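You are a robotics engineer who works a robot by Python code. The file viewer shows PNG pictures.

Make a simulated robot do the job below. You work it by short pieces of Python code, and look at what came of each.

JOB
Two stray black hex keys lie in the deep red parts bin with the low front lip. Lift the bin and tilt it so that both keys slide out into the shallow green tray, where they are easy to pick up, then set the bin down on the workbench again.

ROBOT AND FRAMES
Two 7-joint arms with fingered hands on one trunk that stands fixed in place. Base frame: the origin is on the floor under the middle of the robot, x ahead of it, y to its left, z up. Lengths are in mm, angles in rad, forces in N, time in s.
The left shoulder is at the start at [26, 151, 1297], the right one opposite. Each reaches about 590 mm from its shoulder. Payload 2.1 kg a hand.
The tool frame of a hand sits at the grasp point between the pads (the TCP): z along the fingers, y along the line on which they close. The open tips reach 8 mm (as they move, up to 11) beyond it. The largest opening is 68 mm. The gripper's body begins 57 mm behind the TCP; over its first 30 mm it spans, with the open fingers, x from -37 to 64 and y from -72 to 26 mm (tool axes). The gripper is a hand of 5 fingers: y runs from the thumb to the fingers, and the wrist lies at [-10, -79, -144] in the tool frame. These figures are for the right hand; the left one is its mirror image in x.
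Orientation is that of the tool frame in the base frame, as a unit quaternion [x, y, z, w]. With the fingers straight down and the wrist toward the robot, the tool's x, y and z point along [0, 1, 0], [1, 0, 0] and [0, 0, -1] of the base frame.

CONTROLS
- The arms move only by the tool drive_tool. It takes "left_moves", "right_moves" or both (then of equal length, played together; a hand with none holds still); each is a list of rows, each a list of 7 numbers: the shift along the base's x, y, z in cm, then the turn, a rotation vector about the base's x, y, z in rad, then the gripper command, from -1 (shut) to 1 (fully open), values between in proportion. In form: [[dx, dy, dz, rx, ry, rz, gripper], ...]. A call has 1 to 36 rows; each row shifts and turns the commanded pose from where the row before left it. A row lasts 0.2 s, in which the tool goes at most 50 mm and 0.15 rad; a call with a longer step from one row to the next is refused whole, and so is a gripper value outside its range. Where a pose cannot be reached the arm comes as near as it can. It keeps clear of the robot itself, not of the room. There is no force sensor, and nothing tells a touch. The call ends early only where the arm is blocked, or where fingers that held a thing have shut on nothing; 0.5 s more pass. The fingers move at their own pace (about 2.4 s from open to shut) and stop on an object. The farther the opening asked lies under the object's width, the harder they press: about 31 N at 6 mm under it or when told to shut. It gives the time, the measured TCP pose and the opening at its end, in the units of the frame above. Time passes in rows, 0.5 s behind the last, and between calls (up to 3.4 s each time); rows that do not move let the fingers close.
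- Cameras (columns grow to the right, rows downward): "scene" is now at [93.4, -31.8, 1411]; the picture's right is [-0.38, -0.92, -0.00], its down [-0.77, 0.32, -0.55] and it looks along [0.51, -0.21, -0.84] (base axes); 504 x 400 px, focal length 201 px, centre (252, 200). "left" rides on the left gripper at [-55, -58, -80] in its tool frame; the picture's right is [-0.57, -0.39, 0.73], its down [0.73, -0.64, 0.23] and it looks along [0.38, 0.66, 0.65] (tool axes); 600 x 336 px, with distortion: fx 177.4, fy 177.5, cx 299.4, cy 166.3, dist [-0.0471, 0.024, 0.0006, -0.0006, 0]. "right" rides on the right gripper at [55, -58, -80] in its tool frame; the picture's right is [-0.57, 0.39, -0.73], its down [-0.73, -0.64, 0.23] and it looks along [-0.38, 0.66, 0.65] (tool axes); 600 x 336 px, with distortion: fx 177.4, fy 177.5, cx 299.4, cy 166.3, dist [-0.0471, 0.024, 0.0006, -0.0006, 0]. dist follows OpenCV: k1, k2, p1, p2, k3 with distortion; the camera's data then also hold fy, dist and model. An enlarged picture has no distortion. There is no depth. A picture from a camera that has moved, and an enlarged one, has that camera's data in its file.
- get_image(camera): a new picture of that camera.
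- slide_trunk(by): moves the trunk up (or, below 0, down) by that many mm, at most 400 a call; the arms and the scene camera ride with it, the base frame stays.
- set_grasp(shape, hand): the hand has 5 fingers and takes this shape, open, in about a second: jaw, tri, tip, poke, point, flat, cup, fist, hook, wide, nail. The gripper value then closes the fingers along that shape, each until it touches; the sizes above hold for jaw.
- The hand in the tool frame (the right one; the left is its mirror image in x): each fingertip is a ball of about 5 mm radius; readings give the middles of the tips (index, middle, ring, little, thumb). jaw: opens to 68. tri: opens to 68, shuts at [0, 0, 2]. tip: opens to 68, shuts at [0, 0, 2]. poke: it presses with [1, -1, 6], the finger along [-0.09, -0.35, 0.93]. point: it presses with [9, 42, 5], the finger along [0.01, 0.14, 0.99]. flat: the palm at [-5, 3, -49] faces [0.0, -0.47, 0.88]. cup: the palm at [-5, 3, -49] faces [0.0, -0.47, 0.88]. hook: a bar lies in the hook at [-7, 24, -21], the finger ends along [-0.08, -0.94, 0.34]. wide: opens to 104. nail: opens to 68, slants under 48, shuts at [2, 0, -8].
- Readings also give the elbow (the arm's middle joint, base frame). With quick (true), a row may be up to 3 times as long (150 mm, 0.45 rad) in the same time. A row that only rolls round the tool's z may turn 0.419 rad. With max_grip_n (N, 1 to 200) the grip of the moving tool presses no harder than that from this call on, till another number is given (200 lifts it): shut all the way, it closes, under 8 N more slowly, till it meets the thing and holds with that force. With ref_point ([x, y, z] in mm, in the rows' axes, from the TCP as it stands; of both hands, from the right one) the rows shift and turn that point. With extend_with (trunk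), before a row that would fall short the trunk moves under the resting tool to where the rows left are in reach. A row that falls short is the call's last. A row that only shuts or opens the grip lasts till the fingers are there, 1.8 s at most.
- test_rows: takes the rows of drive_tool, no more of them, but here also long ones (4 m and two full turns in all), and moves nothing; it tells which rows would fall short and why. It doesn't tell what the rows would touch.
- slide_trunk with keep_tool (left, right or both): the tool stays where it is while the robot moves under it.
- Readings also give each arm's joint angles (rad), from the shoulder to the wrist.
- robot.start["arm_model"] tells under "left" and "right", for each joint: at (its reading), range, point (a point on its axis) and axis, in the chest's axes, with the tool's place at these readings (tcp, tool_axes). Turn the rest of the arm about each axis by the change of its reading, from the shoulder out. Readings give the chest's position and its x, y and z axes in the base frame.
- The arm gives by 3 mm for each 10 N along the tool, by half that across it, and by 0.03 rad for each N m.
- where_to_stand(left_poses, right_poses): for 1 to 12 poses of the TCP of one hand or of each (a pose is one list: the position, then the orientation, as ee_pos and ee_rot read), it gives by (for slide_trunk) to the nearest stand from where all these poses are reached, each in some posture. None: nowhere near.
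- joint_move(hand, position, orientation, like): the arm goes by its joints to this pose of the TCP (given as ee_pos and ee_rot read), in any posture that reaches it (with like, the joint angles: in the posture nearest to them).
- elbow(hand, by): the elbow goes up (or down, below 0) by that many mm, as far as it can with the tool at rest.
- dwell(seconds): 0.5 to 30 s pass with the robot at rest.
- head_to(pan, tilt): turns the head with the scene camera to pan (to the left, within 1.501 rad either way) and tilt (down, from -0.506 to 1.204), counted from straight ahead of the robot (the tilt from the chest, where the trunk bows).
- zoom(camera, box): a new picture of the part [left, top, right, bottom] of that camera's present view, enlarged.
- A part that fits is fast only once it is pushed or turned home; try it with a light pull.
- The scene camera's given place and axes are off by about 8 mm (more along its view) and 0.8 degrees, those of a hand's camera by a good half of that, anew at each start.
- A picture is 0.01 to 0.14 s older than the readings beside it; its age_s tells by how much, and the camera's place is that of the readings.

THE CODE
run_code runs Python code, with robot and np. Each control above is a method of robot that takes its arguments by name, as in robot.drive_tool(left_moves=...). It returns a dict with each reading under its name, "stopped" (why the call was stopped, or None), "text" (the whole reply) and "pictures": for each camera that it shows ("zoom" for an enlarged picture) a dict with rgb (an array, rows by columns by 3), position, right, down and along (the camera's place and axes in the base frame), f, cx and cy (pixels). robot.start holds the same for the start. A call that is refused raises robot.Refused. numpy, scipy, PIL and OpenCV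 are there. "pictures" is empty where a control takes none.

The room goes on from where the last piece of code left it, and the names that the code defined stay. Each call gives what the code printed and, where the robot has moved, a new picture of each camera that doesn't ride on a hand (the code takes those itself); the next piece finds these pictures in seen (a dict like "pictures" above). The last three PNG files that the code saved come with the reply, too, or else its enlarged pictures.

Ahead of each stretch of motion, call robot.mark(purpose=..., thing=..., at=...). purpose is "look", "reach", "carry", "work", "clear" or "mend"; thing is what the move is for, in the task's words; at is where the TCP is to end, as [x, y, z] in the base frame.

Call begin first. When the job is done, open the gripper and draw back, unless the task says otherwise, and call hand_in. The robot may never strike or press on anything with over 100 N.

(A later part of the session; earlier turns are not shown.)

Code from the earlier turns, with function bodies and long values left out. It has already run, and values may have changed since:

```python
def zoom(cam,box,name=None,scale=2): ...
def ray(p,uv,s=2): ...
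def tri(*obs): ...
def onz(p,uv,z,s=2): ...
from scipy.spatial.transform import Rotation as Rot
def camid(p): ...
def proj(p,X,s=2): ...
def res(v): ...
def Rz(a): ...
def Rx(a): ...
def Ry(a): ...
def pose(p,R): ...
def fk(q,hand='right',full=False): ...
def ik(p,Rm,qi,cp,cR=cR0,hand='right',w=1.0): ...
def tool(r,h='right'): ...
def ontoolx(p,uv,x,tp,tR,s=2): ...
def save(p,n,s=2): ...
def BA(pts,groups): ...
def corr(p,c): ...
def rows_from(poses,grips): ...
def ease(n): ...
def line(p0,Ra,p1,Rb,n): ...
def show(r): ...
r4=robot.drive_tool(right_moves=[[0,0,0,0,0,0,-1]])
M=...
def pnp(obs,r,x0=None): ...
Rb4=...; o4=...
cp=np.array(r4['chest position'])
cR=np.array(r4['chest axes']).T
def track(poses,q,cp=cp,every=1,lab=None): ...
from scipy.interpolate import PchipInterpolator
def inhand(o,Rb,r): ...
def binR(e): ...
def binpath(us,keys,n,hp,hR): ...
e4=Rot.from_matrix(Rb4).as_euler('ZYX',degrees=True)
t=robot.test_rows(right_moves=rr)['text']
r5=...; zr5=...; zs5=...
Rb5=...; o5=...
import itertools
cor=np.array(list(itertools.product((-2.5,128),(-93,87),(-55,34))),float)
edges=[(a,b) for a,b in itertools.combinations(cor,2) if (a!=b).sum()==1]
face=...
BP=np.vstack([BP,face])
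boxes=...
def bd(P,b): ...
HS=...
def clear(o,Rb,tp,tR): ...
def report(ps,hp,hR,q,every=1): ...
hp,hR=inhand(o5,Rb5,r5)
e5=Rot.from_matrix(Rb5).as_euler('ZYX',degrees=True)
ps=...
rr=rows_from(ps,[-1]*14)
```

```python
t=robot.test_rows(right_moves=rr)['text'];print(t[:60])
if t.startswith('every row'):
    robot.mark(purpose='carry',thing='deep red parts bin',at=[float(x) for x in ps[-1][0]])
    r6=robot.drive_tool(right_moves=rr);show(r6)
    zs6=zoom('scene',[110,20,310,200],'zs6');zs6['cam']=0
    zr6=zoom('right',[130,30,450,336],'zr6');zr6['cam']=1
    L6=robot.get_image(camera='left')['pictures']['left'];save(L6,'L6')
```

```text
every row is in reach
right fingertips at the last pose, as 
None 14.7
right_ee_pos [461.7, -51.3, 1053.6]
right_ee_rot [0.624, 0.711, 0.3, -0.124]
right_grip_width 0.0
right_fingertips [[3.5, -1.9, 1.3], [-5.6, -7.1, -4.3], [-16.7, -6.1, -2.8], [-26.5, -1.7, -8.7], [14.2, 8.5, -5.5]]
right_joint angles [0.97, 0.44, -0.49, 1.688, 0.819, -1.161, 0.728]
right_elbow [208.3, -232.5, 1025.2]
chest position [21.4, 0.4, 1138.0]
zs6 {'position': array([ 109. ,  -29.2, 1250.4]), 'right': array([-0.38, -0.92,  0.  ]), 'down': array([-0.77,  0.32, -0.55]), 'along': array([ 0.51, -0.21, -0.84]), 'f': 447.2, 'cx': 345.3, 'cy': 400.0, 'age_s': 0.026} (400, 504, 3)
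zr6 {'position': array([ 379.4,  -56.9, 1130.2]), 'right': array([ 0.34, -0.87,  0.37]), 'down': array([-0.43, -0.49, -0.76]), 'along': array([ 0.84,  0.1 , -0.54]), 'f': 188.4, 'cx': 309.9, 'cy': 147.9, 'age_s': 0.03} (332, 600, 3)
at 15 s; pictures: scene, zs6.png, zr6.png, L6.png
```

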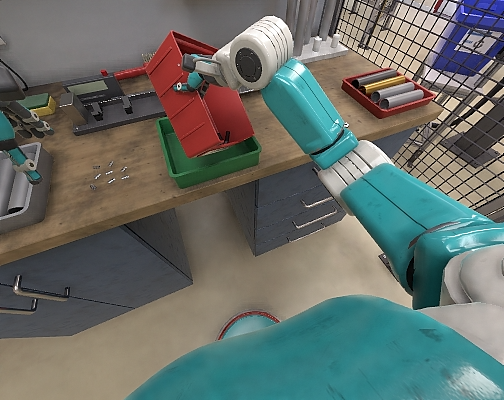

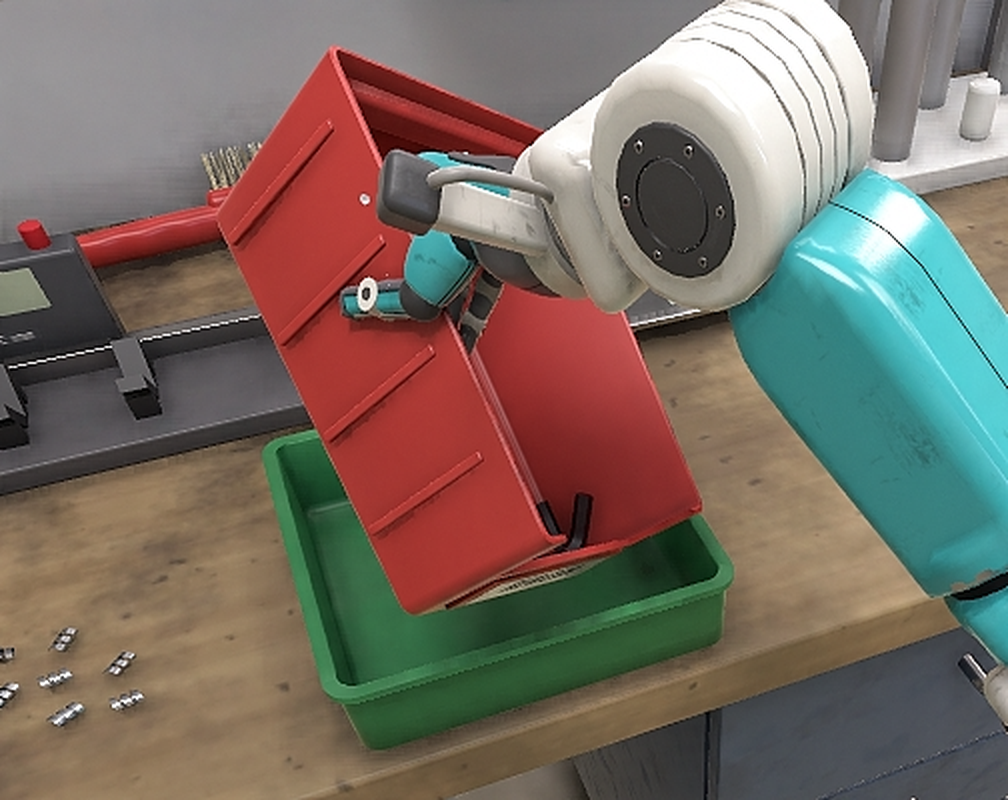

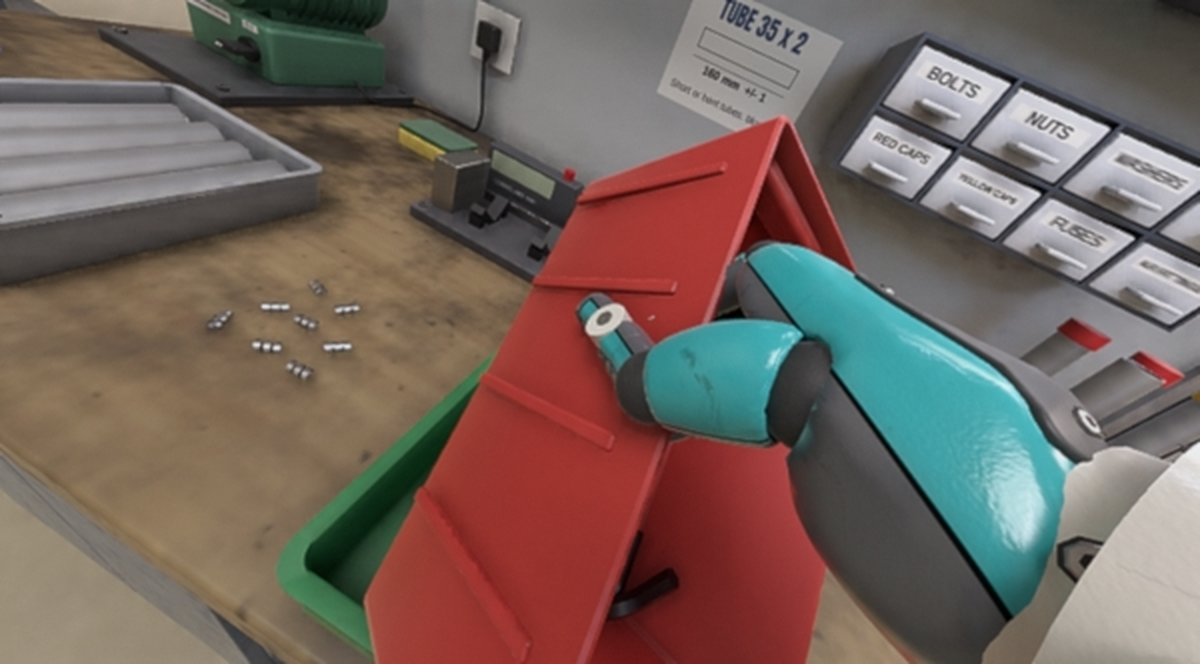

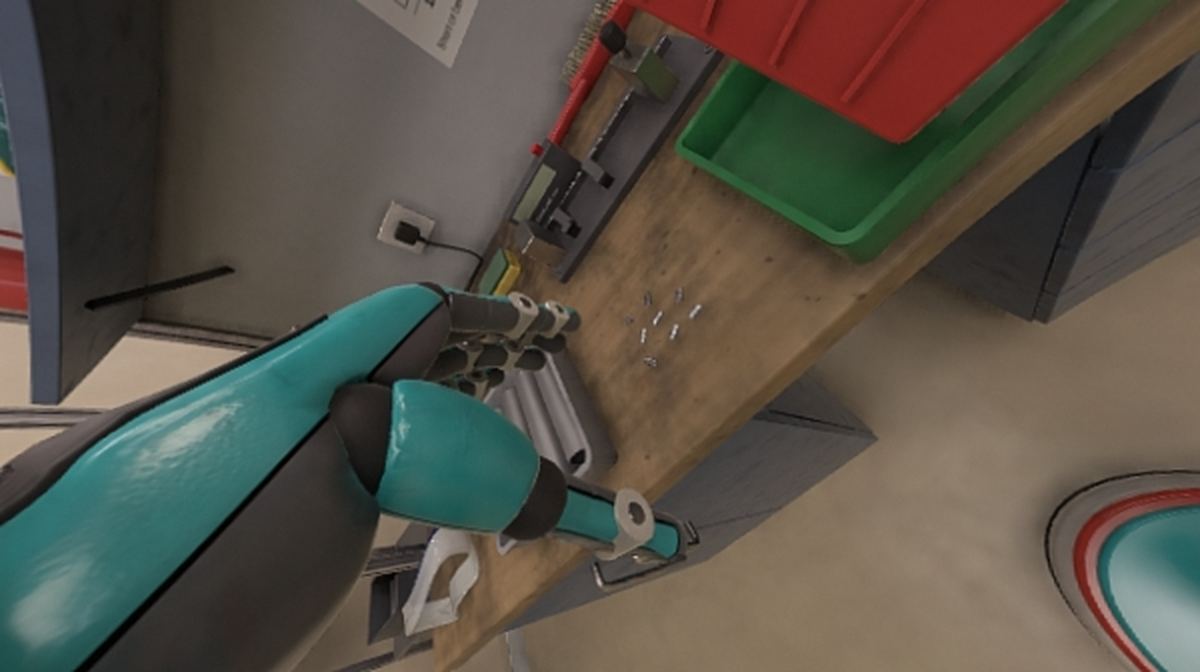

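```python
x0=np.r_[0,0,0,0,-.3,-.9]
M['D0']=np.array([1,-89.5,-53.])
o6,Rb6=pnp([(zr6,'rib1top',(724,167)),(zr6,'rib1bot',(578,200)),(zr6,'rib2top',(676,287)),(zr6,'rib2bot',(533,283)),(zr6,'rib3bot',(482,378)),(zr6,'rib3top',(612,443)),(zr6,'rib4bot',(418,492)),(zr6,'rib4top',(524,655))],r6,x0)
o6s,Rb6s=pnp([(zs6,'rib1top',(329,122)),(zs6,'rib1bot',(229,239)),(zs6,'rib2top',(381,237)),(zs6,'rib2bot',(279,341)),(zs6,'rib3top',(432,347)),(zs6,'rib3bot',(327,438)),(zs6,'rib4bot',(371,530)),(zs6,'rib4top',(480,455)),(zs6,'B',(333,47)),(zs6,'D',(555,543)),(zs6,'C',(702,507))],r6,x0)
tp,tR=tool(r6)
for o,Rb in((o6,Rb6),(o6s,Rb6s)):
    print('g',Rb.T@[0,0,-1],clear(o,Rb,tp,tR))
    for c in cor:print(c,(o+Rb@c).round())
print('tips in bin',(tp+np.array(r6['right_fingertips'])@tR.T-o6)@Rb6)
print('MCPs',(tp+np.array([[1.6,-29,-33],[5,18,-52],[12,10,-47],[3,-23,-45]])@tR.T-o6)@Rb6)
a=zoom('scene',[160,40,230,110],'a')
b=zoom('scene',[185,110,265,175],'b')
c=zoom('right',[260,130,400,260],'c')
```

```text
in hand: shift [-8.   5.2  0.4] rot [-10.  -25.8 -67.6] rms 0.7
world: origin [ 452.6  -49.9 1056.2] yaw,sag,tilt [-56.3  29.   45.3]
in hand: shift [-7.8  7.   0.4] rot [ -9.4 -25.9 -66.7] rms 1.9
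world: origin [ 452.3  -49.  1057.7] yaw,sag,tilt [-55.5  28.6  46.4]
g [ 0.48 -0.62 -0.62] bin 16.0 near hand 134.0 near
[ -2.5 -93.  -55. ] [401. -20. 966.]
[ -2.5 -93.   34. ] [ 365.  -81. 1020.]
[ -2.5  87.  -55. ] [ 541.   -2. 1078.]
[-2.5 87.  34. ] [ 505.  -62. 1132.]
[128. -93. -55.] [ 465. -115.  902.]
[128. -93.  34.] [ 429. -176.  957.]
[128.  87. -55.] [ 604.  -97. 1014.]
[128.  87.  34.] [ 569. -157. 1069.]
g [ 0.48 -0.64 -0.6 ] bin 18.0 near hand 134.0 near
[ -2.5 -93.  -55. ] [403. -19. 967.]
[ -2.5 -93.   34. ] [ 366.  -80. 1020.]
[ -2.5  87.  -55. ] [ 540.   -1. 1081.]
[-2.5 87.  34. ] [ 504.  -61. 1135.]
[128. -93. -55.] [ 467. -114.  904.]
[128. -93.  34.] [ 431. -175.  958.]
[128.  87. -55.] [ 605.  -95. 1019.]
[128.  87.  34.] [ 568. -156. 1072.]
tips in bin [[ 2.88  4.21 -5.53]
 [ 9.64 -1.56  2.36]
 [20.58 -4.14  2.18]
 [30.91 -1.19  8.08]
 [-4.5  18.64 -3.04]]
MCPs [[ -5.48 -11.74  34.34]
 [  4.55  37.69  40.46]
 [ -4.27  30.9   36.69]
 [ -5.66  -2.51  44.18]]
a {'position': array([ 109. ,  -29.2, 1250.4]), 'right': array([-0.38, -0.92,  0.  ]), 'down': array([-0.77,  0.32, -0.55]), 'along': array([ 0.51, -0.21, -0.84]), 'f': 1149.9, 'cx': 577.7, 'cy': 914.3, 'age_s': 0.026} (400, 504, 3)
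b {'position': array([ 109. ,  -29.2, 1250.4]), 'right': array([-0.38, -0.92,  0.  ]), 'down': array([-0.77,  0.32, -0.55]), 'along': array([ 0.51, -0.21, -0.84]), 'f': 1238.3, 'cx': 418.2, 'cy': 553.8, 'age_s': 0.026} (400, 504, 3)
c {'position': array([ 379.4,  -56.9, 1130.2]), 'right': array([ 0.34, -0.87,  0.37]), 'down': array([-0.43, -0.49, -0.76]), 'along': array([ 0.84,  0.1 , -0.54]), 'f': 444.9, 'cx': 221.1, 'cy': 92.3, 'age_s': 0.03} (332, 600, 3)
at 15 s; pictures: a.png, b.png, c.png
```

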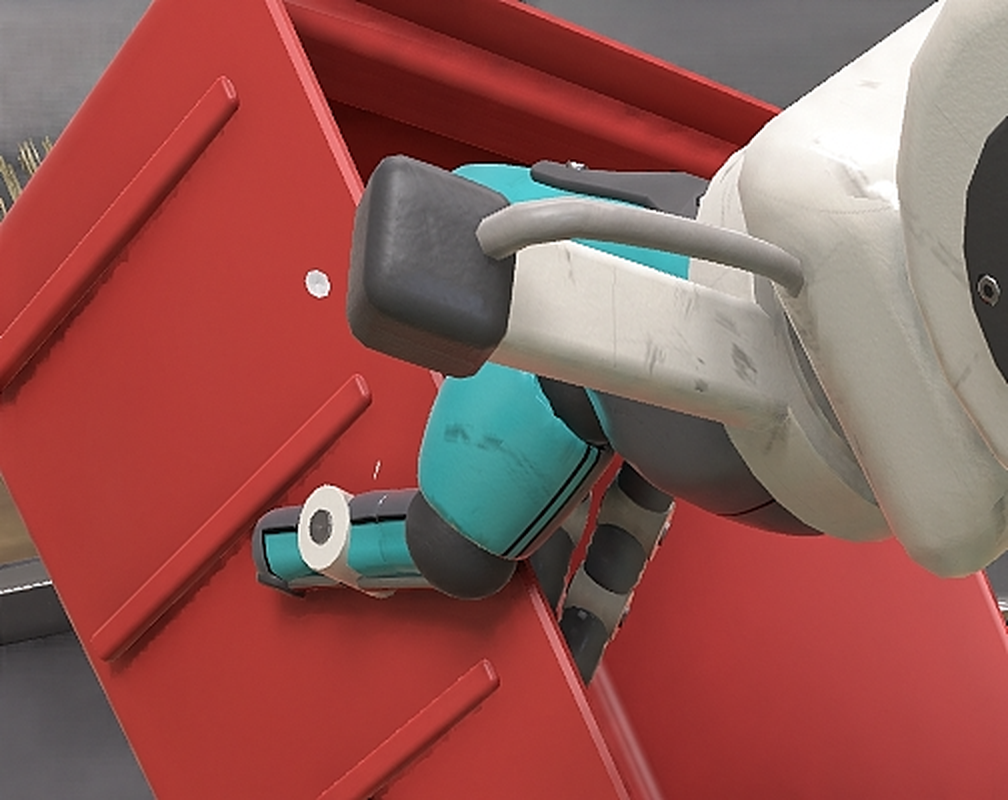

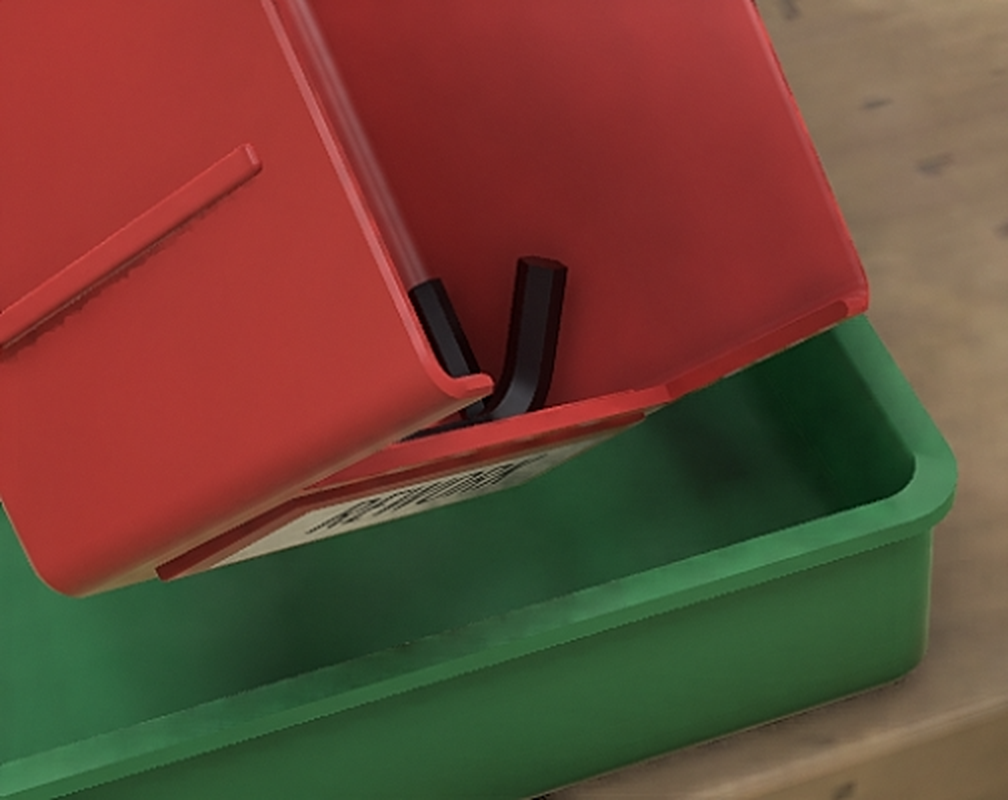

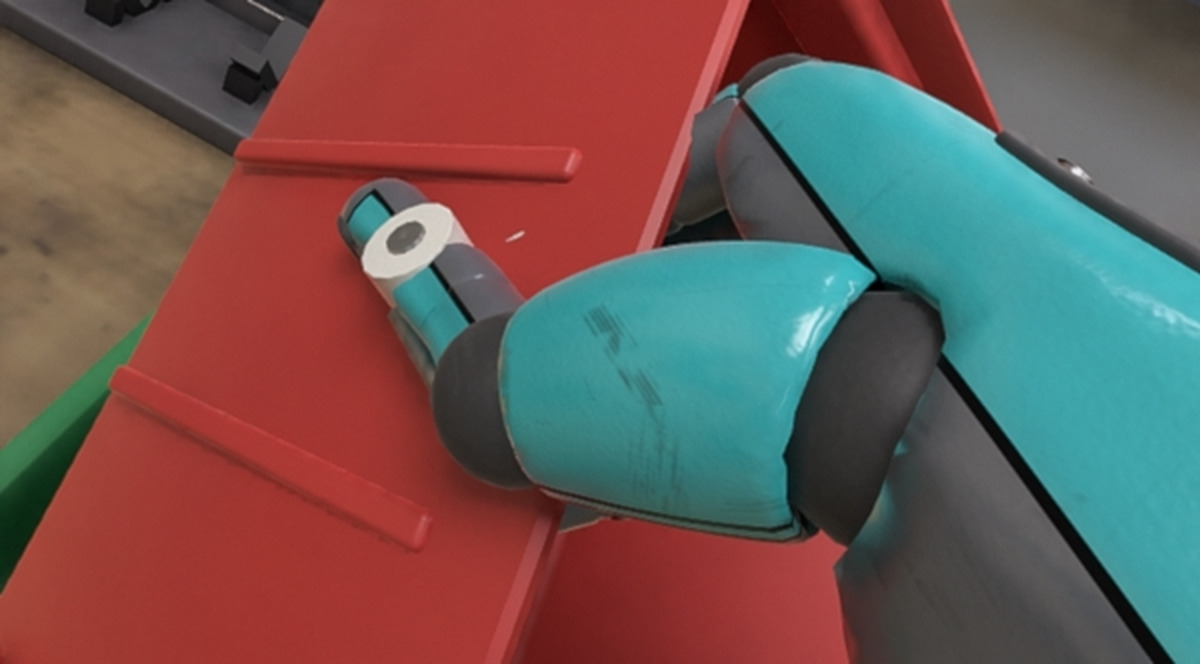

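```python
hp,hR=inhand(o6,Rb6,r6);q6=np.array(r6['right_joint angles'])
print('wrist in bin',hp+hR@[-10,-79,-144])
K=np.array([80,-91,0.])
def minclear(o,Rb,tp,tR):
    P=o+BP@Rb.T;H=tp+HS[:,:3]@tR.T
    return min(min(bd(P,b).min() for b in boxes.values()),min((bd(H,b)-HS[:,3]).min() for b in boxes.values()))
for sag in(15,25,35):
  for psi in(-75,-60,-45,-30,-15):
    q=q6;print('sag',sag,'psi',psi)
    for t in(75,90,105,120,135):
        Rb=binR([psi,sag,t]);d=Rb[:,2].copy();d[2]=0;d/=np.linalg.norm(d)
        for z in range(920,1120,5):
            o=np.array([508,-80,z])-15*d-Rb@K;p=o+Rb@hp;Rm=Rb@hR
            if minclear(o,Rb,p,Rm)>18:break
        q,e=ik(p,Rm,q,cp,cR);J=fk(q,full=True)[2]
        if t>=105:print('   ',t,'z',z,clear(o,Rb,p,Rm),q,round(e,1),'el',(cp+cR@J[3][0]).round(),'wr',(cp+cR@J[5][0]).round())
```

```text
wrist in bin [-15.89 -30.2  154.79]
sag 15 psi -75
    105 z 945 bin 21.0 far hand 27.0 near [ 0.69  0.12 -0.74  1.38 -1.57 -0.87  2.4 ] 0.0 el [ 179. -157.  969.] wr [341. -35. 988.]
    120 z 970 bin 47.0 left hand 19.0 near [ 0.71  0.11 -0.83  1.29 -1.8  -1.13  2.65] 0.0 el [ 181. -153.  971.] wr [339. -25. 971.]
    135 z 1025 bin 77.0 right hand 21.0 near [ 0.78  0.06 -0.84  1.24 -1.93 -1.32  2.74] 0.0 el [ 192. -144.  981.] wr [348. -13. 986.]
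sag 15 psi -60
    105 z 950 bin 21.0 far hand 35.0 near [ 0.45 -0.2  -0.08  1.53 -0.17  0.15  0.67] 0.0 el [ 138. -103.  947.] wr [335. -80. 993.]
    120 z 950 bin 33.0 far hand 19.0 near [ 0.4  -0.28  0.    1.39 -0.12  0.58  0.62] 0.0 el [128. -87. 946.] wr [330. -71. 951.]
    135 z 1005 bin 66.0 right hand 19.0 near [ 0.44 -0.37  0.04  1.38 -0.08  0.79  0.58] 0.0 el [133. -71. 955.] wr [336. -57. 966.]
sag 15 psi -45
    105 z 950 bin 21.0 far hand 31.0 near [ 0.53  0.25 -0.4   1.54  0.57  0.2   0.48] 0.0 el [ 153. -192.  955.] wr [ 340. -125.  993.]
    120 z 960 bin 40.0 far hand 18.0 near [ 0.47  0.19 -0.39  1.46  0.55  0.55  0.51] 0.0 el [ 141. -181.  946.] wr [ 334. -117.  961.]
    135 z 1005 bin 69.0 right hand 19.0 near [ 0.47  0.1  -0.34  1.46  0.56  0.75  0.5 ] 0.0 el [ 143. -163.  945.] wr [ 336. -102.  966.]
sag 15 psi -30
    105 z 950 bin 25.0 far hand 19.0 near [ 0.56 -0.06  0.16  1.42  1.84 -0.73 -0.99] 0.0 el [ 160. -138.  955.] wr [ 358. -167.  993.]
    120 z 985 bin 60.0 far hand 19.0 near [ 0.54 -0.2   0.31  1.46  2.01 -0.79 -1.14] 0.0 el [ 155. -112.  955.] wr [ 349. -161.  986.]
    135 z 1025 bin 84.0 far hand 21.0 near [ 0.56 -0.35  0.43  1.47  2.16 -0.84 -1.27] 0.0 el [155. -84. 963.] wr [ 347. -146.  986.]
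sag 15 psi -15
    105 z 960 bin 40.0 far hand 18.0 near [ 0.73 -0.    0.28  1.18  1.84 -1.08 -0.89] 0.0 el [ 189. -155.  978.] wr [ 385. -203. 1003.]
    120 z 1000 bin 68.0 far hand 19.0 near [ 0.7  -0.1   0.39  1.27  1.96 -1.04 -0.89] 0.0 el [ 184. -137.  974.] wr [ 376. -199. 1001.]
    135 z 1040 bin 91.0 far hand 20.0 near [ 0.7  -0.22  0.49  1.33  2.07 -0.98 -0.93] 0.0 el [ 182. -113.  975.] wr [ 370. -186. 1001.]
sag 25 psi -75
    105 z 950 bin 19.0 far hand 40.0 near [ 0.64  0.04 -0.55  1.45 -1.5  -0.76  2.35] 0.0 el [ 172. -145.  963.] wr [ 343.  -44. 1007.]
    120 z 955 bin 33.0 far hand 19.0 near [ 0.65  0.05 -0.68  1.31 -1.8  -1.08  2.72] 0.0 el [ 172. -143.  963.] wr [339. -28. 973.]
    135 z 1000 bin 61.0 right hand 18.0 near [ 0.71 -0.01 -0.71  1.22 -1.94 -1.32  2.82] 0.0 el [ 182. -129.  972.] wr [346. -10. 980.]
sag 25 psi -60
    105 z 955 bin 18.0 far hand 46.0 near [ 0.49 -0.24 -0.02  1.58 -0.16 -0.    0.77] 0.0 el [145. -97. 952.] wr [ 339.  -88. 1012.]
    120 z 945 bin 20.0 far hand 21.0 near [ 0.41 -0.35  0.09  1.43 -0.12  0.46  0.69] 0.0 el [129. -75. 951.] wr [331. -73. 963.]
    135 z 980 bin 46.0 right hand 18.0 near [ 0.43 -0.39  0.07  1.37  0.07  0.74  0.54] 0.0 el [131. -67. 955.] wr [334. -55. 960.]
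sag 25 psi -45
    105 z 955 bin 18.0 far hand 41.0 near [ 0.55  0.17 -0.27  1.56  0.65  0.02  0.48] 0.0 el [ 158. -179.  956.] wr [ 347. -131. 1012.]
    120 z 950 bin 24.0 far hand 20.0 near [ 0.45  0.13 -0.29  1.48  0.62  0.41  0.52] 0.0 el [ 140. -169.  944.] wr [ 336. -119.  968.]
    135 z 980 bin 46.0 right hand 19.0 near [ 0.43  0.03 -0.25  1.45  0.61  0.66  0.51] 0.0 el [ 136. -149.  941.] wr [ 333. -101.  960.]
sag 25 psi -30
    105 z 950 bin 20.0 far hand 27.0 near [ 0.61 -0.03  0.15  1.4   1.7  -0.64 -0.7 ] 0.0 el [ 170. -145.  962.] wr [ 366. -171. 1007.]
    120 z 970 bin 42.0 far hand 19.0 near [ 0.55 -0.21  0.33  1.45  1.89 -0.68 -0.94] 0.0 el [ 158. -111.  957.] wr [ 352. -163.  988.]
    135 z 1000 bin 64.0 right hand 20.0 near [ 0.56 -0.39  0.48  1.48  2.06 -0.74 -1.14] 0.0 el [154. -77. 965.] wr [ 344. -145.  980.]
sag 25 psi -15
    105 z 950 bin 30.0 far hand 22.0 near [ 0.79  0.01  0.29  1.1   1.75 -1.02 -0.73] 0.0 el [ 198. -157.  987.] wr [ 394. -205. 1007.]
    120 z 985 bin 56.0 far hand 20.0 near [ 0.72 -0.09  0.4   1.25  1.84 -0.94 -0.72] 0.0 el [ 187. -138.  977.] wr [ 379. -200. 1003.]
    135 z 1020 bin 75.0 far hand 21.0 near [ 0.69 -0.23  0.5   1.36  1.94 -0.86 -0.77] 0.0 el [ 180. -111.  974.] wr [ 367. -185. 1000.]
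sag 35 psi -75
    105 z 960 bin 20.0 far hand 57.0 near [ 0.61 -0.07 -0.34  1.52 -1.38 -0.65  2.23] 0.0 el [ 168. -125.  962.] wr [ 346.  -55. 1030.]
    120 z 950 bin 22.0 floor hand 25.0 near [ 0.59 -0.02 -0.53  1.36 -1.76 -1.    2.73] 0.0 el [ 164. -132.  958.] wr [340. -34. 985.]
    135 z 980 bin 45.0 right hand 19.0 near [ 0.65 -0.08 -0.58  1.23 -1.93 -1.28  2.89] 0.0 el [ 173. -117.  967.] wr [345. -10. 981.]
sag 35 psi -60
    105 z 965 bin 20.0 far hand 62.0 near [ 0.55 -0.26  0.05  1.61 -0.16 -0.17  0.88] 0.0 el [156. -93. 960.] wr [ 345.  -98. 1035.]
    120 z 955 bin 21.0 far hand 33.0 near [ 0.44 -0.39  0.13  1.53  0.1   0.26  0.56] 0.0 el [134. -68. 956.] wr [334. -79. 990.]
    135 z 960 bin 25.0 right hand 19.0 near [ 0.42 -0.39  0.07  1.38  0.3   0.68  0.45] 0.0 el [130. -67. 955.] wr [333. -55. 961.]
sag 35 psi -45
    105 z 965 bin 21.0 far hand 57.0 near [ 0.59  0.05 -0.1   1.56  0.66 -0.2   0.49] 0.0 el [ 167. -158.  960.] wr [ 355. -140. 1035.]
    120 z 955 bin 20.0 far hand 29.0 near [ 0.46  0.01 -0.12  1.54  0.64  0.18  0.51] 0.0 el [ 143. -147.  944.] wr [ 340. -124.  990.]
    135 z 960 bin 24.0 right hand 20.0 near [ 0.41 -0.07 -0.12  1.46  0.61  0.53  0.54] 0.0 el [ 132. -129.  940.] wr [ 332. -101.  961.]
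sag 35 psi -30
    105 z 955 bin 20.0 far hand 40.0 near [ 0.68  0.01  0.11  1.36  1.52 -0.57 -0.36] 0.0 el [ 181. -155.  971.] wr [ 376. -177. 1025.]
    120 z 960 bin 26.0 far hand 21.0 near [ 0.58 -0.19  0.32  1.43  1.73 -0.56 -0.68] 0.0 el [ 163. -116.  960.] wr [ 357. -166.  995.]
    135 z 980 bin 42.0 right hand 20.0 near [ 0.56 -0.39  0.49  1.48  1.94 -0.59 -0.98] 0.0 el [154. -76. 965.] wr [ 344. -146.  981.]
sag 35 psi -15
    105 z 940 bin 19.0 floor hand 25.0 near [ 0.86  0.01  0.32  0.98  1.63 -1.   -0.58] 0.0 el [ 209. -158. 1000.] wr [ 406. -208. 1010.]
    120 z 970 bin 39.0 far hand 20.0 near [ 0.76 -0.1   0.43  1.2   1.69 -0.87 -0.55] 0.0 el [ 193. -138.  982.] wr [ 384. -202. 1005.]
    135 z 1000 bin 62.0 far hand 21.0 near [ 0.7  -0.24  0.52  1.36  1.76 -0.76 -0.58] 0.0 el [ 180. -109.  975.] wr [ 366. -186. 1001.]
at 15 s; pictures: none, as the robot has not moved
```

```python
def lippath(us,keys,n,hp,hR):
    f=PchipInterpolator(us,np.array(keys,float),axis=0);out=[]
    for u in ease(n):
        v=f(u);Rb=binR(v[3:]);out.append((v[:3]+Rb@(hp-K),Rb@hR))
    return out
e6=Rot.from_matrix(Rb6).as_euler('ZYX',degrees=True);k6=o6+Rb6@K;print(k6,e6)
ps=lippath([0,.5,1],[np.r_[k6,e6],[480,-78,968,-36,27,66],[519,-52,972,-22,22,97]],14,hp,hR)
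report(ps,hp,hR,q6)
track(ps,q6,every=2)
rr=rows_from(ps,[-1]*14);print(np.abs(np.array(rr)).max(0))
ps2=lippath([0,.5,1],[[519,-52,972,-22,22,97],[521,-50,978,-22,21,116],[521,-50,1015,-22,20,135]],12,hp,hR)
report(ps2,hp,hR,q6,2)
print(robot.test_rows(right_moves=rr+rows_from(ps2,[-1]*12))['text'])
```

```text
[ 420.77 -117.5   960.79] [-56.29  28.99  45.32]
0 [ 462.  -51. 1054.] g [ 0.48 -0.62 -0.62] tw 0.006 lip [389. -63. 992.] [ 440. -140.  941.] bin 16.0 near hand 134.0 near q4 1.65 e 0.0
1 [ 464.  -48. 1055.] g [ 0.48 -0.63 -0.6 ] tw 0.009 lip [392. -61. 992.] [ 445. -136.  941.] bin 19.0 floor hand 135.0 near q4 1.63 e 0.0
2 [ 467.  -44. 1058.] g [ 0.48 -0.65 -0.58] tw 0.013 lip [397. -58. 993.] [ 453. -130.  942.] bin 21.0 floor hand 137.0 near q4 1.6 e 0.0
3 [ 471.  -39. 1061.] g [ 0.48 -0.68 -0.56] tw 0.018 lip [403. -54. 994.] [ 463. -124.  944.] bin 23.0 floor hand 139.0 near q4 1.57 e 0.0
4 [ 474.  -35. 1065.] g [ 0.48 -0.71 -0.52] tw 0.025 lip [410. -49. 995.] [ 474. -116.  945.] bin 27.0 floor hand 142.0 near q4 1.53 e 0.0
5 [ 478.  -31. 1070.] g [ 0.47 -0.74 -0.48] tw 0.033 lip [417. -45. 996.] [ 485. -108.  947.] bin 30.0 floor hand 142.0 near q4 1.5 e 0.0
6 [ 481.  -29. 1074.] g [ 0.46 -0.78 -0.42] tw 0.042 lip [425. -41. 997.] [ 497. -100.  949.] bin 35.0 floor hand 136.0 near q4 1.47 e 0.0
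7 [ 484.  -28. 1078.] g [ 0.45 -0.81 -0.36] tw 0.052 lip [431. -37. 998.] [507. -92. 950.] bin 40.0 floor hand 129.0 near q4 1.44 e 0.0
8 [ 486.  -28. 1082.] g [ 0.44 -0.85 -0.29] tw 0.063 lip [438. -34. 999.] [517. -85. 952.] bin 42.0 left hand 120.0 near q4 1.41 e 0.0
9 [ 488.  -30. 1085.] g [ 0.43 -0.88 -0.22] tw 0.073 lip [444. -31. 999.] [526. -78. 954.] bin 42.0 left hand 110.0 near q4 1.39 e 0.0
10 [ 488.  -33. 1087.] g [ 0.42 -0.9  -0.14] tw 0.084 lip [449. -28. 999.] [534. -73. 955.] bin 40.0 far hand 98.0 near q4 1.37 e 0.0
11 [ 488.  -37. 1088.] g [ 0.4  -0.91 -0.06] tw 0.093 lip [453. -26. 999.] [540. -68. 957.] bin 36.0 far hand 86.0 near q4 1.35 e 0.0
12 [ 488.  -41. 1089.] g [ 0.39 -0.92  0.01] tw 0.1 lip [457. -25. 999.] [545. -64. 958.] bin 34.0 far hand 74.0 near q4 1.33 e 0.0
13 [ 487.  -44. 1089.] g [ 0.38 -0.92  0.07] tw 0.106 lip [459. -24. 999.] [549. -61. 959.] bin 34.0 far hand 65.0 near q4 1.31 e 0.0
14 [ 487.  -47. 1089.] g [ 0.37 -0.92  0.11] tw 0.11 lip [461. -23. 999.] [551. -60. 959.] bin 34.0 far hand 58.0 near q4 1.29 e 0.0
   0 [ 462.  -51. 1054.] [ 0.98  0.43 -0.49  1.65  0.83 -1.15  0.71] 0.0 el [ 210. -229. 1029.] wr [ 359. -146. 1140.]
   2 [ 467.  -44. 1058.] [ 0.99  0.41 -0.49  1.6   0.87 -1.09  0.63] 0.0 el [ 213. -225. 1030.] wr [ 366. -146. 1139.]
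   4 [ 474.  -35. 1065.] [ 1.    0.38 -0.47  1.53  0.95 -1.    0.51] 0.0 el [ 216. -219. 1030.] wr [ 375. -146. 1134.]
   6 [ 481.  -29. 1074.] [ 0.99  0.35 -0.44  1.47  1.07 -0.88  0.35] 0.0 el [ 216. -214. 1027.] wr [ 383. -150. 1124.]
   8 [ 486.  -28. 1082.] [ 0.94  0.32 -0.38  1.41  1.23 -0.76  0.14] 0.0 el [ 213. -209. 1019.] wr [ 388. -158. 1108.]
   10 [ 488.  -33. 1087.] [ 0.88  0.27 -0.29  1.37  1.43 -0.68 -0.13] 0.0 el [ 206. -200. 1007.] wr [ 390. -165. 1086.]
   12 [ 488.  -41. 1089.] [ 0.81  0.19 -0.16  1.33  1.63 -0.67 -0.41] 0.0 el [ 200. -186.  994.] wr [ 391. -171. 1063.]
   14 [ 487.  -47. 1089.] [ 0.78  0.13 -0.06  1.29  1.75 -0.7  -0.58] 0.0 el [ 196. -175.  988.] wr [ 391. -174. 1046.]
[0.38 0.47 0.44 0.07 0.05 0.03 1.  ]
0 [ 487.  -47. 1089.] g [ 0.37 -0.92  0.11] tw 0.11 lip [461. -23. 999.] [551. -60. 959.] bin 34.0 far hand 58.0 near q4 1.29 e 0.0
2 [ 484.  -52. 1088.] g [ 0.37 -0.91  0.18] tw 0.114 lip [462. -23. 999.] [552. -59. 960.] bin 37.0 far hand 48.0 near q4 1.31 e 0.0
4 [ 479.  -61. 1088.] g [ 0.37 -0.89  0.29] tw 0.121 lip [ 462.  -22. 1001.] [553. -58. 963.] bin 42.0 far hand 33.0 near q4 1.32 e 0.0
6 [ 473.  -72. 1087.] g [ 0.36 -0.84  0.41] tw 0.127 lip [ 463.  -22. 1005.] [554. -58. 968.] bin 48.0 far hand 18.0 near q4 1.33 e 0.0
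8 [ 465.  -82. 1091.] g [ 0.35 -0.77  0.53] tw 0.13 lip [ 463.  -22. 1016.] [554. -59. 979.] bin 56.0 far hand 11.0 near q4 1.34 e 0.0
10 [ 459.  -90. 1100.] g [ 0.35 -0.71  0.62] tw 0.13 lip [ 463.  -22. 1031.] [554. -59. 995.] bin 66.0 far hand 11.0 near q4 1.37 e 0.0
12 [ 455.  -94. 1107.] g [ 0.34 -0.66  0.66] tw 0.129 lip [ 462.  -23. 1042.] [ 554.  -59. 1006.] bin 72.0 far hand 12.0 near q4 1.38 e 0.0
every row is in reach
right fingertips at the last pose, as now bent (base frame): [[453.0, -93.0, 1108.0], [455.0, -95.0, 1096.0], [465.0, -97.0, 1091.0], [471.0, -106.0, 1085.0], [445.0, -103.0, 1119.0]]
at 15 s; pictures: scene
```

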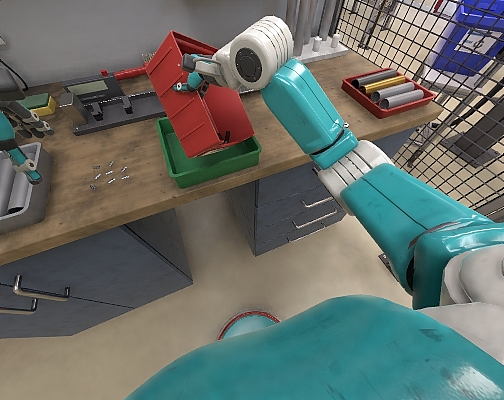

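```python
ps=lippath([0,.5,1],[np.r_[k6,e6],[480,-80,966,-36,27,66],[521,-57,968,-22,22,97]],14,hp,hR)
rr=rows_from(ps,[-1]*14)
robot.mark(purpose='work',thing='deep red parts bin',at=[float(x) for x in ps[-1][0]])
r7=robot.drive_tool(right_moves=rr);show(r7)
zs7=zoom('scene',[110,10,310,200],'zs7');zs7['cam']=0
zr7=zoom('right',[130,30,450,336],'zr7');zr7['cam']=1
L7=robot.get_image(camera='left')['pictures']['left'];save(L7,'L7')
```

```text
None 18.0
right_ee_pos [488.8, -54.3, 1084.1]
right_ee_rot [0.387, 0.659, 0.637, -0.1]
right_grip_width 0.0
right_fingertips [[3.1, -5.0, 0.4], [-7.0, -10.0, -3.6], [-17.5, -5.2, -3.0], [-28.1, 0.6, -9.0], [16.9, 11.4, -7.5]]
right_joint angles [0.763, 0.162, -0.084, 1.299, 1.803, -0.691, -0.607]
right_elbow [190.9, -182.3, 987.6]
chest position [21.5, 0.7, 1138.0]
zs7 {'position': array([ 109.2,  -28.9, 1250.4]), 'right': array([-0.38, -0.92,  0.  ]), 'down': array([-0.77,  0.32, -0.55]), 'along': array([ 0.51, -0.21, -0.84]), 'f': 423.6, 'cx': 340.4, 'cy': 400.0, 'age_s': 0.017} (400, 504, 3)
zr7 {'position': array([ 385.9,  -99.8, 1088.8]), 'right': array([ 0.37, -0.93,  0.06]), 'down': array([ 0.17,  0.  , -0.99]), 'along': array([0.91, 0.37, 0.16]), 'f': 188.4, 'cx': 309.9, 'cy': 147.9, 'age_s': 0.021} (332, 600, 3)
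at 18 s; pictures: scene, zs7.png, zr7.png, L7.png
```

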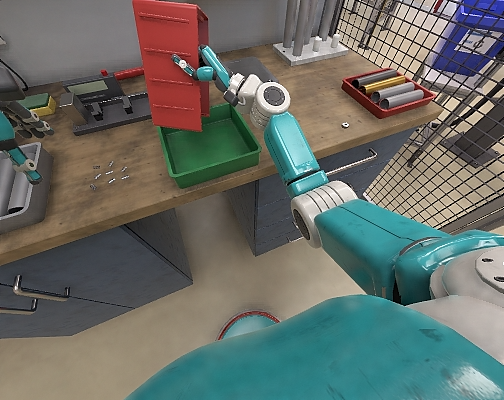

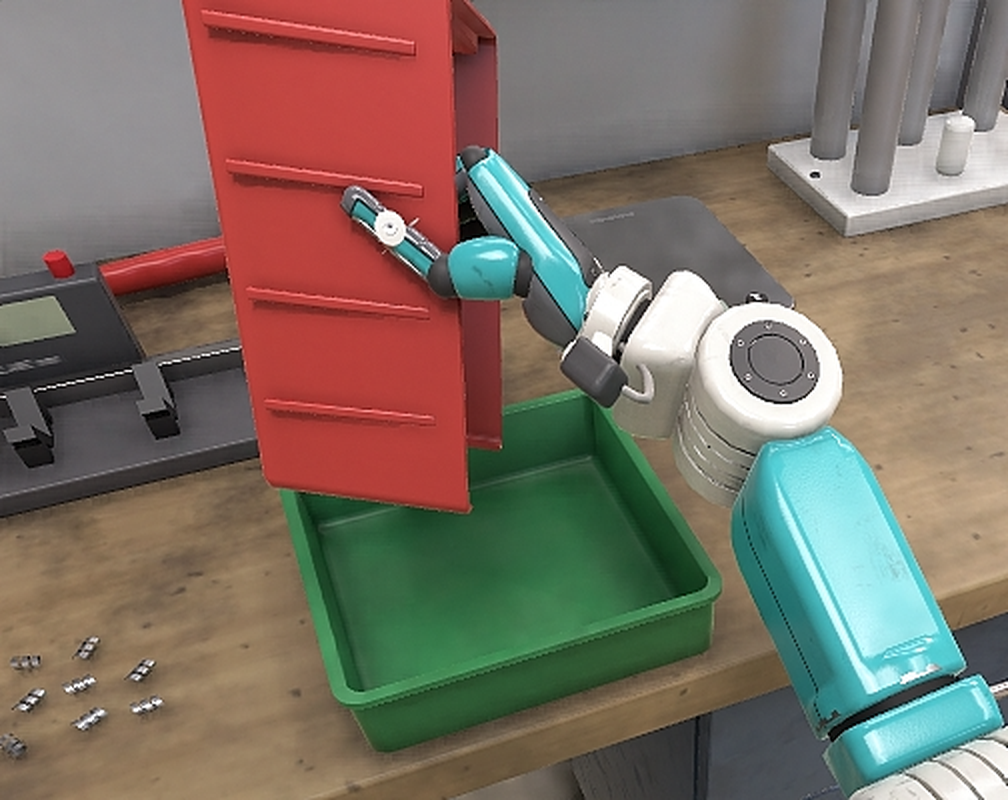

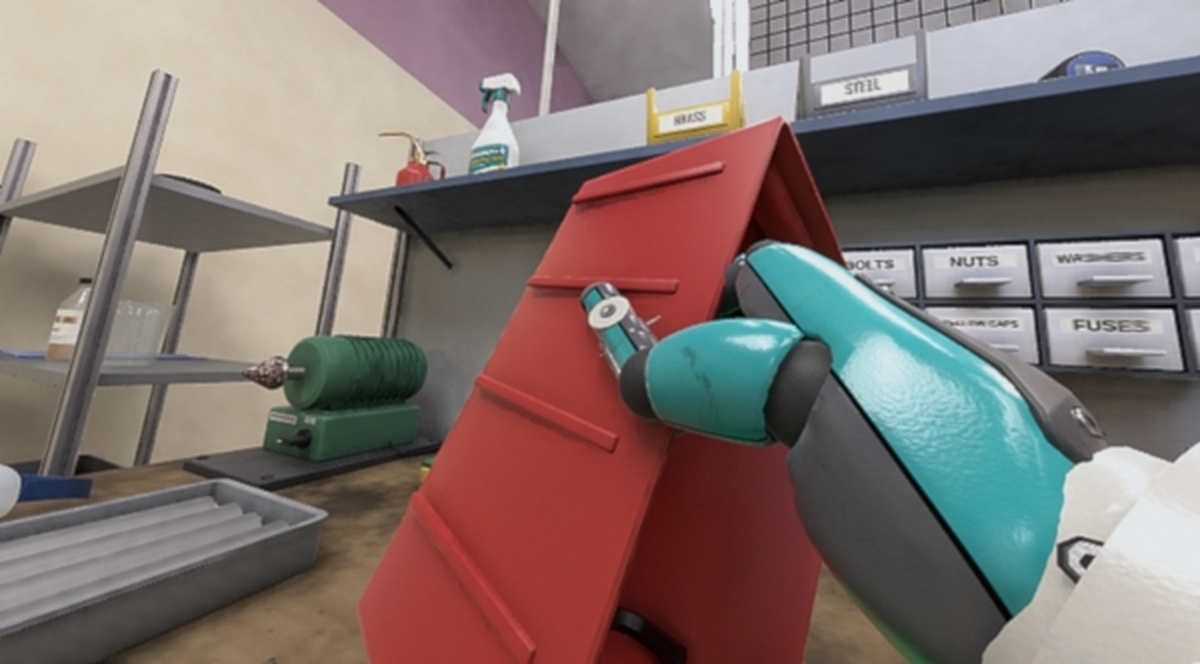

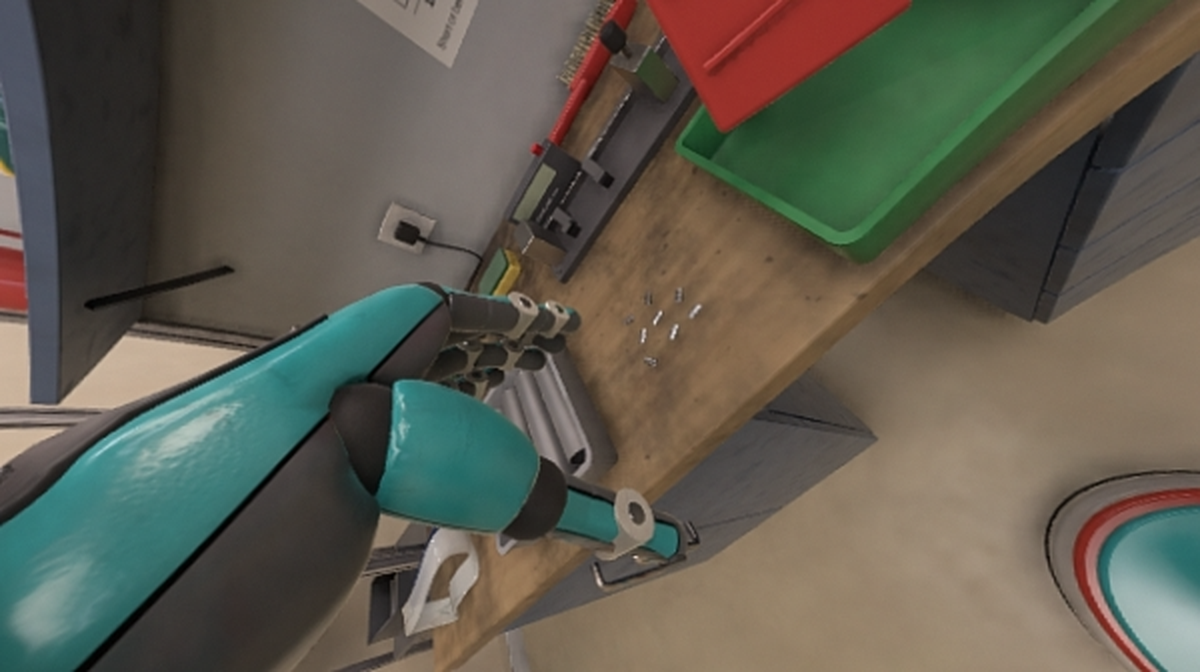

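```python
o7,Rb7=pnp([(zr7,'rib1top',(723,167)),(zr7,'rib1bot',(573,199)),(zr7,'rib2top',(678,287)),(zr7,'rib2bot',(528,283)),(zr7,'rib3bot',(476,380)),(zr7,'rib3top',(615,444)),(zr7,'rib4bot',(412,499))],r7,x0)
_=pnp([(zs7,'rib1top',(414,48)),(zs7,'rib1bot',(203,17)),(zs7,'rib2top',(422,189)),(zs7,'rib2bot',(227,165)),(zs7,'rib3top',(429,311)),(zs7,'rib3bot',(248,293)),(zs7,'rib4bot',(266,404)),(zs7,'rib4top',(434,418)),(zs7,'D',(467,511)),(zs7,'C',(501,447))],r7,x0)
hp,hR=inhand(o7,Rb7,r7);q7=np.array(r7['right_joint angles'])
e7=Rot.from_matrix(Rb7).as_euler('ZYX',degrees=True);k7=o7+Rb7@K;print(k7,e7)
ps=lippath([0,.5,1],[np.r_[k7,e7],[521,-54,977,-23,21,114],[521,-52,1007,-24,20,131]],13,hp,hR)
report(ps,hp,hR,q7,2)
mc=min(minclear(p-Rm@hR.T@hp,Rm@hR.T,p,Rm) for p,Rm in ps);print(mc)
rr=rows_from(ps,[-1]*13)
t=robot.test_rows(right_moves=rr)['text'];print(t[:60])
if t.startswith('every row') and mc>11 and np.linalg.norm(k7-[521,-57,968])<10:
    robot.mark(purpose='work',thing='deep red parts bin',at=[float(x) for x in ps[-1][0]])
    r8=robot.drive_tool(right_moves=rr);show(r8)
    zs8=zoom('scene',[110,10,310,200],'zs8');zs8['cam']=0
    zr8=zoom('right',[130,30,450,336],'zr8');zr8['cam']=1
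    L8=robot.get_image(camera='left')['pictures']['left'];save(L8,'L8')
```

```text
in hand: shift [-7.4  7.5 -0.4] rot [-10.1 -23.5 -68. ] rms 0.8
world: origin [ 478.3  -54.  1083.2] yaw,sag,tilt [-20.1  21.6  96.3]
in hand: shift [-5.6  5.3 -0.1] rot [ -9.6 -24.  -69.2] rms 1.5
world: origin [ 481.2  -54.3 1083.1] yaw,sag,tilt [-20.   22.9  96.7]
[520.28 -58.82 969.65] [-20.1   21.59  96.28]
0 [ 489.  -54. 1084.] g [ 0.37 -0.92  0.1 ] tw 0.109 lip [461. -32. 996.] [553. -65. 957.] bin 32.0 far hand 53.0 near q4 1.25 e 0.0
2 [ 487.  -58. 1084.] g [ 0.37 -0.92  0.16] tw 0.113 lip [462. -30. 996.] [553. -65. 958.] bin 34.0 far hand 45.0 near q4 1.28 e 0.0
4 [ 483.  -64. 1084.] g [ 0.36 -0.9   0.25] tw 0.119 lip [463. -27. 999.] [553. -64. 960.] bin 39.0 far hand 34.0 near q4 1.32 e 0.0
6 [ 477.  -71. 1085.] g [ 0.36 -0.86  0.35] tw 0.125 lip [ 463.  -25. 1003.] [554. -63. 965.] bin 45.0 far hand 23.0 near q4 1.35 e 0.0
8 [ 471.  -78. 1087.] g [ 0.35 -0.82  0.46] tw 0.128 lip [ 463.  -23. 1010.] [554. -63. 973.] bin 52.0 far hand 16.0 near q4 1.37 e 0.0
10 [ 465.  -84. 1093.] g [ 0.35 -0.76  0.54] tw 0.13 lip [ 464.  -23. 1021.] [554. -62. 984.] bin 60.0 far hand 14.0 near q4 1.39 e 0.0
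12 [ 460.  -88. 1099.] g [ 0.34 -0.72  0.6 ] tw 0.13 lip [ 464.  -22. 1031.] [554. -62. 995.] bin 67.0 far hand 14.0 near q4 1.4 e 0.0
13 [ 459.  -90. 1101.] g [ 0.34 -0.71  0.62] tw 0.13 lip [ 463.  -22. 1034.] [554. -62. 998.] bin 68.0 far hand 15.0 near q4 1.41 e 0.0
14.154597400439243
every row is in reach
right fingertips at the last pose, as 
None 21.1
right_ee_pos [458.7, -88.5, 1102.9]
right_ee_rot [0.36, 0.423, 0.831, -0.027]
right_grip_width 0.0
right_fingertips [[3.1, -5.0, 0.4], [-7.0, -10.0, -3.6], [-17.5, -5.2, -3.0], [-28.1, 0.6, -9.0], [16.4, 12.0, -7.7]]
right_joint angles [0.522, -0.145, 0.152, 1.45, 2.421, -0.609, -1.295]
right_elbow [152.7, -121.3, 950.2]
chest position [21.9, 0.6, 1137.5]
zs8 {'position': array([ 108.6,  -28.4, 1250.3]), 'right': array([-0.38, -0.92,  0.  ]), 'down': array([-0.77,  0.32, -0.55]), 'along': array([ 0.51, -0.21, -0.84]), 'f': 423.6, 'cx': 340.4, 'cy': 400.0, 'age_s': 0.042} (400, 504, 3)
zr8 {'position': array([ 352.3,  -95.6, 1066.3]), 'right': array([ 0.14, -0.92, -0.37]), 'down': array([ 0.45,  0.39, -0.81]), 'along': array([ 0.88, -0.05,  0.47]), 'f': 188.4, 'cx': 309.9, 'cy': 147.9, 'age_s': 0.046} (332, 600, 3)
at 21 s; pictures: scene, zs8.png, zr8.png, L8.png
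```

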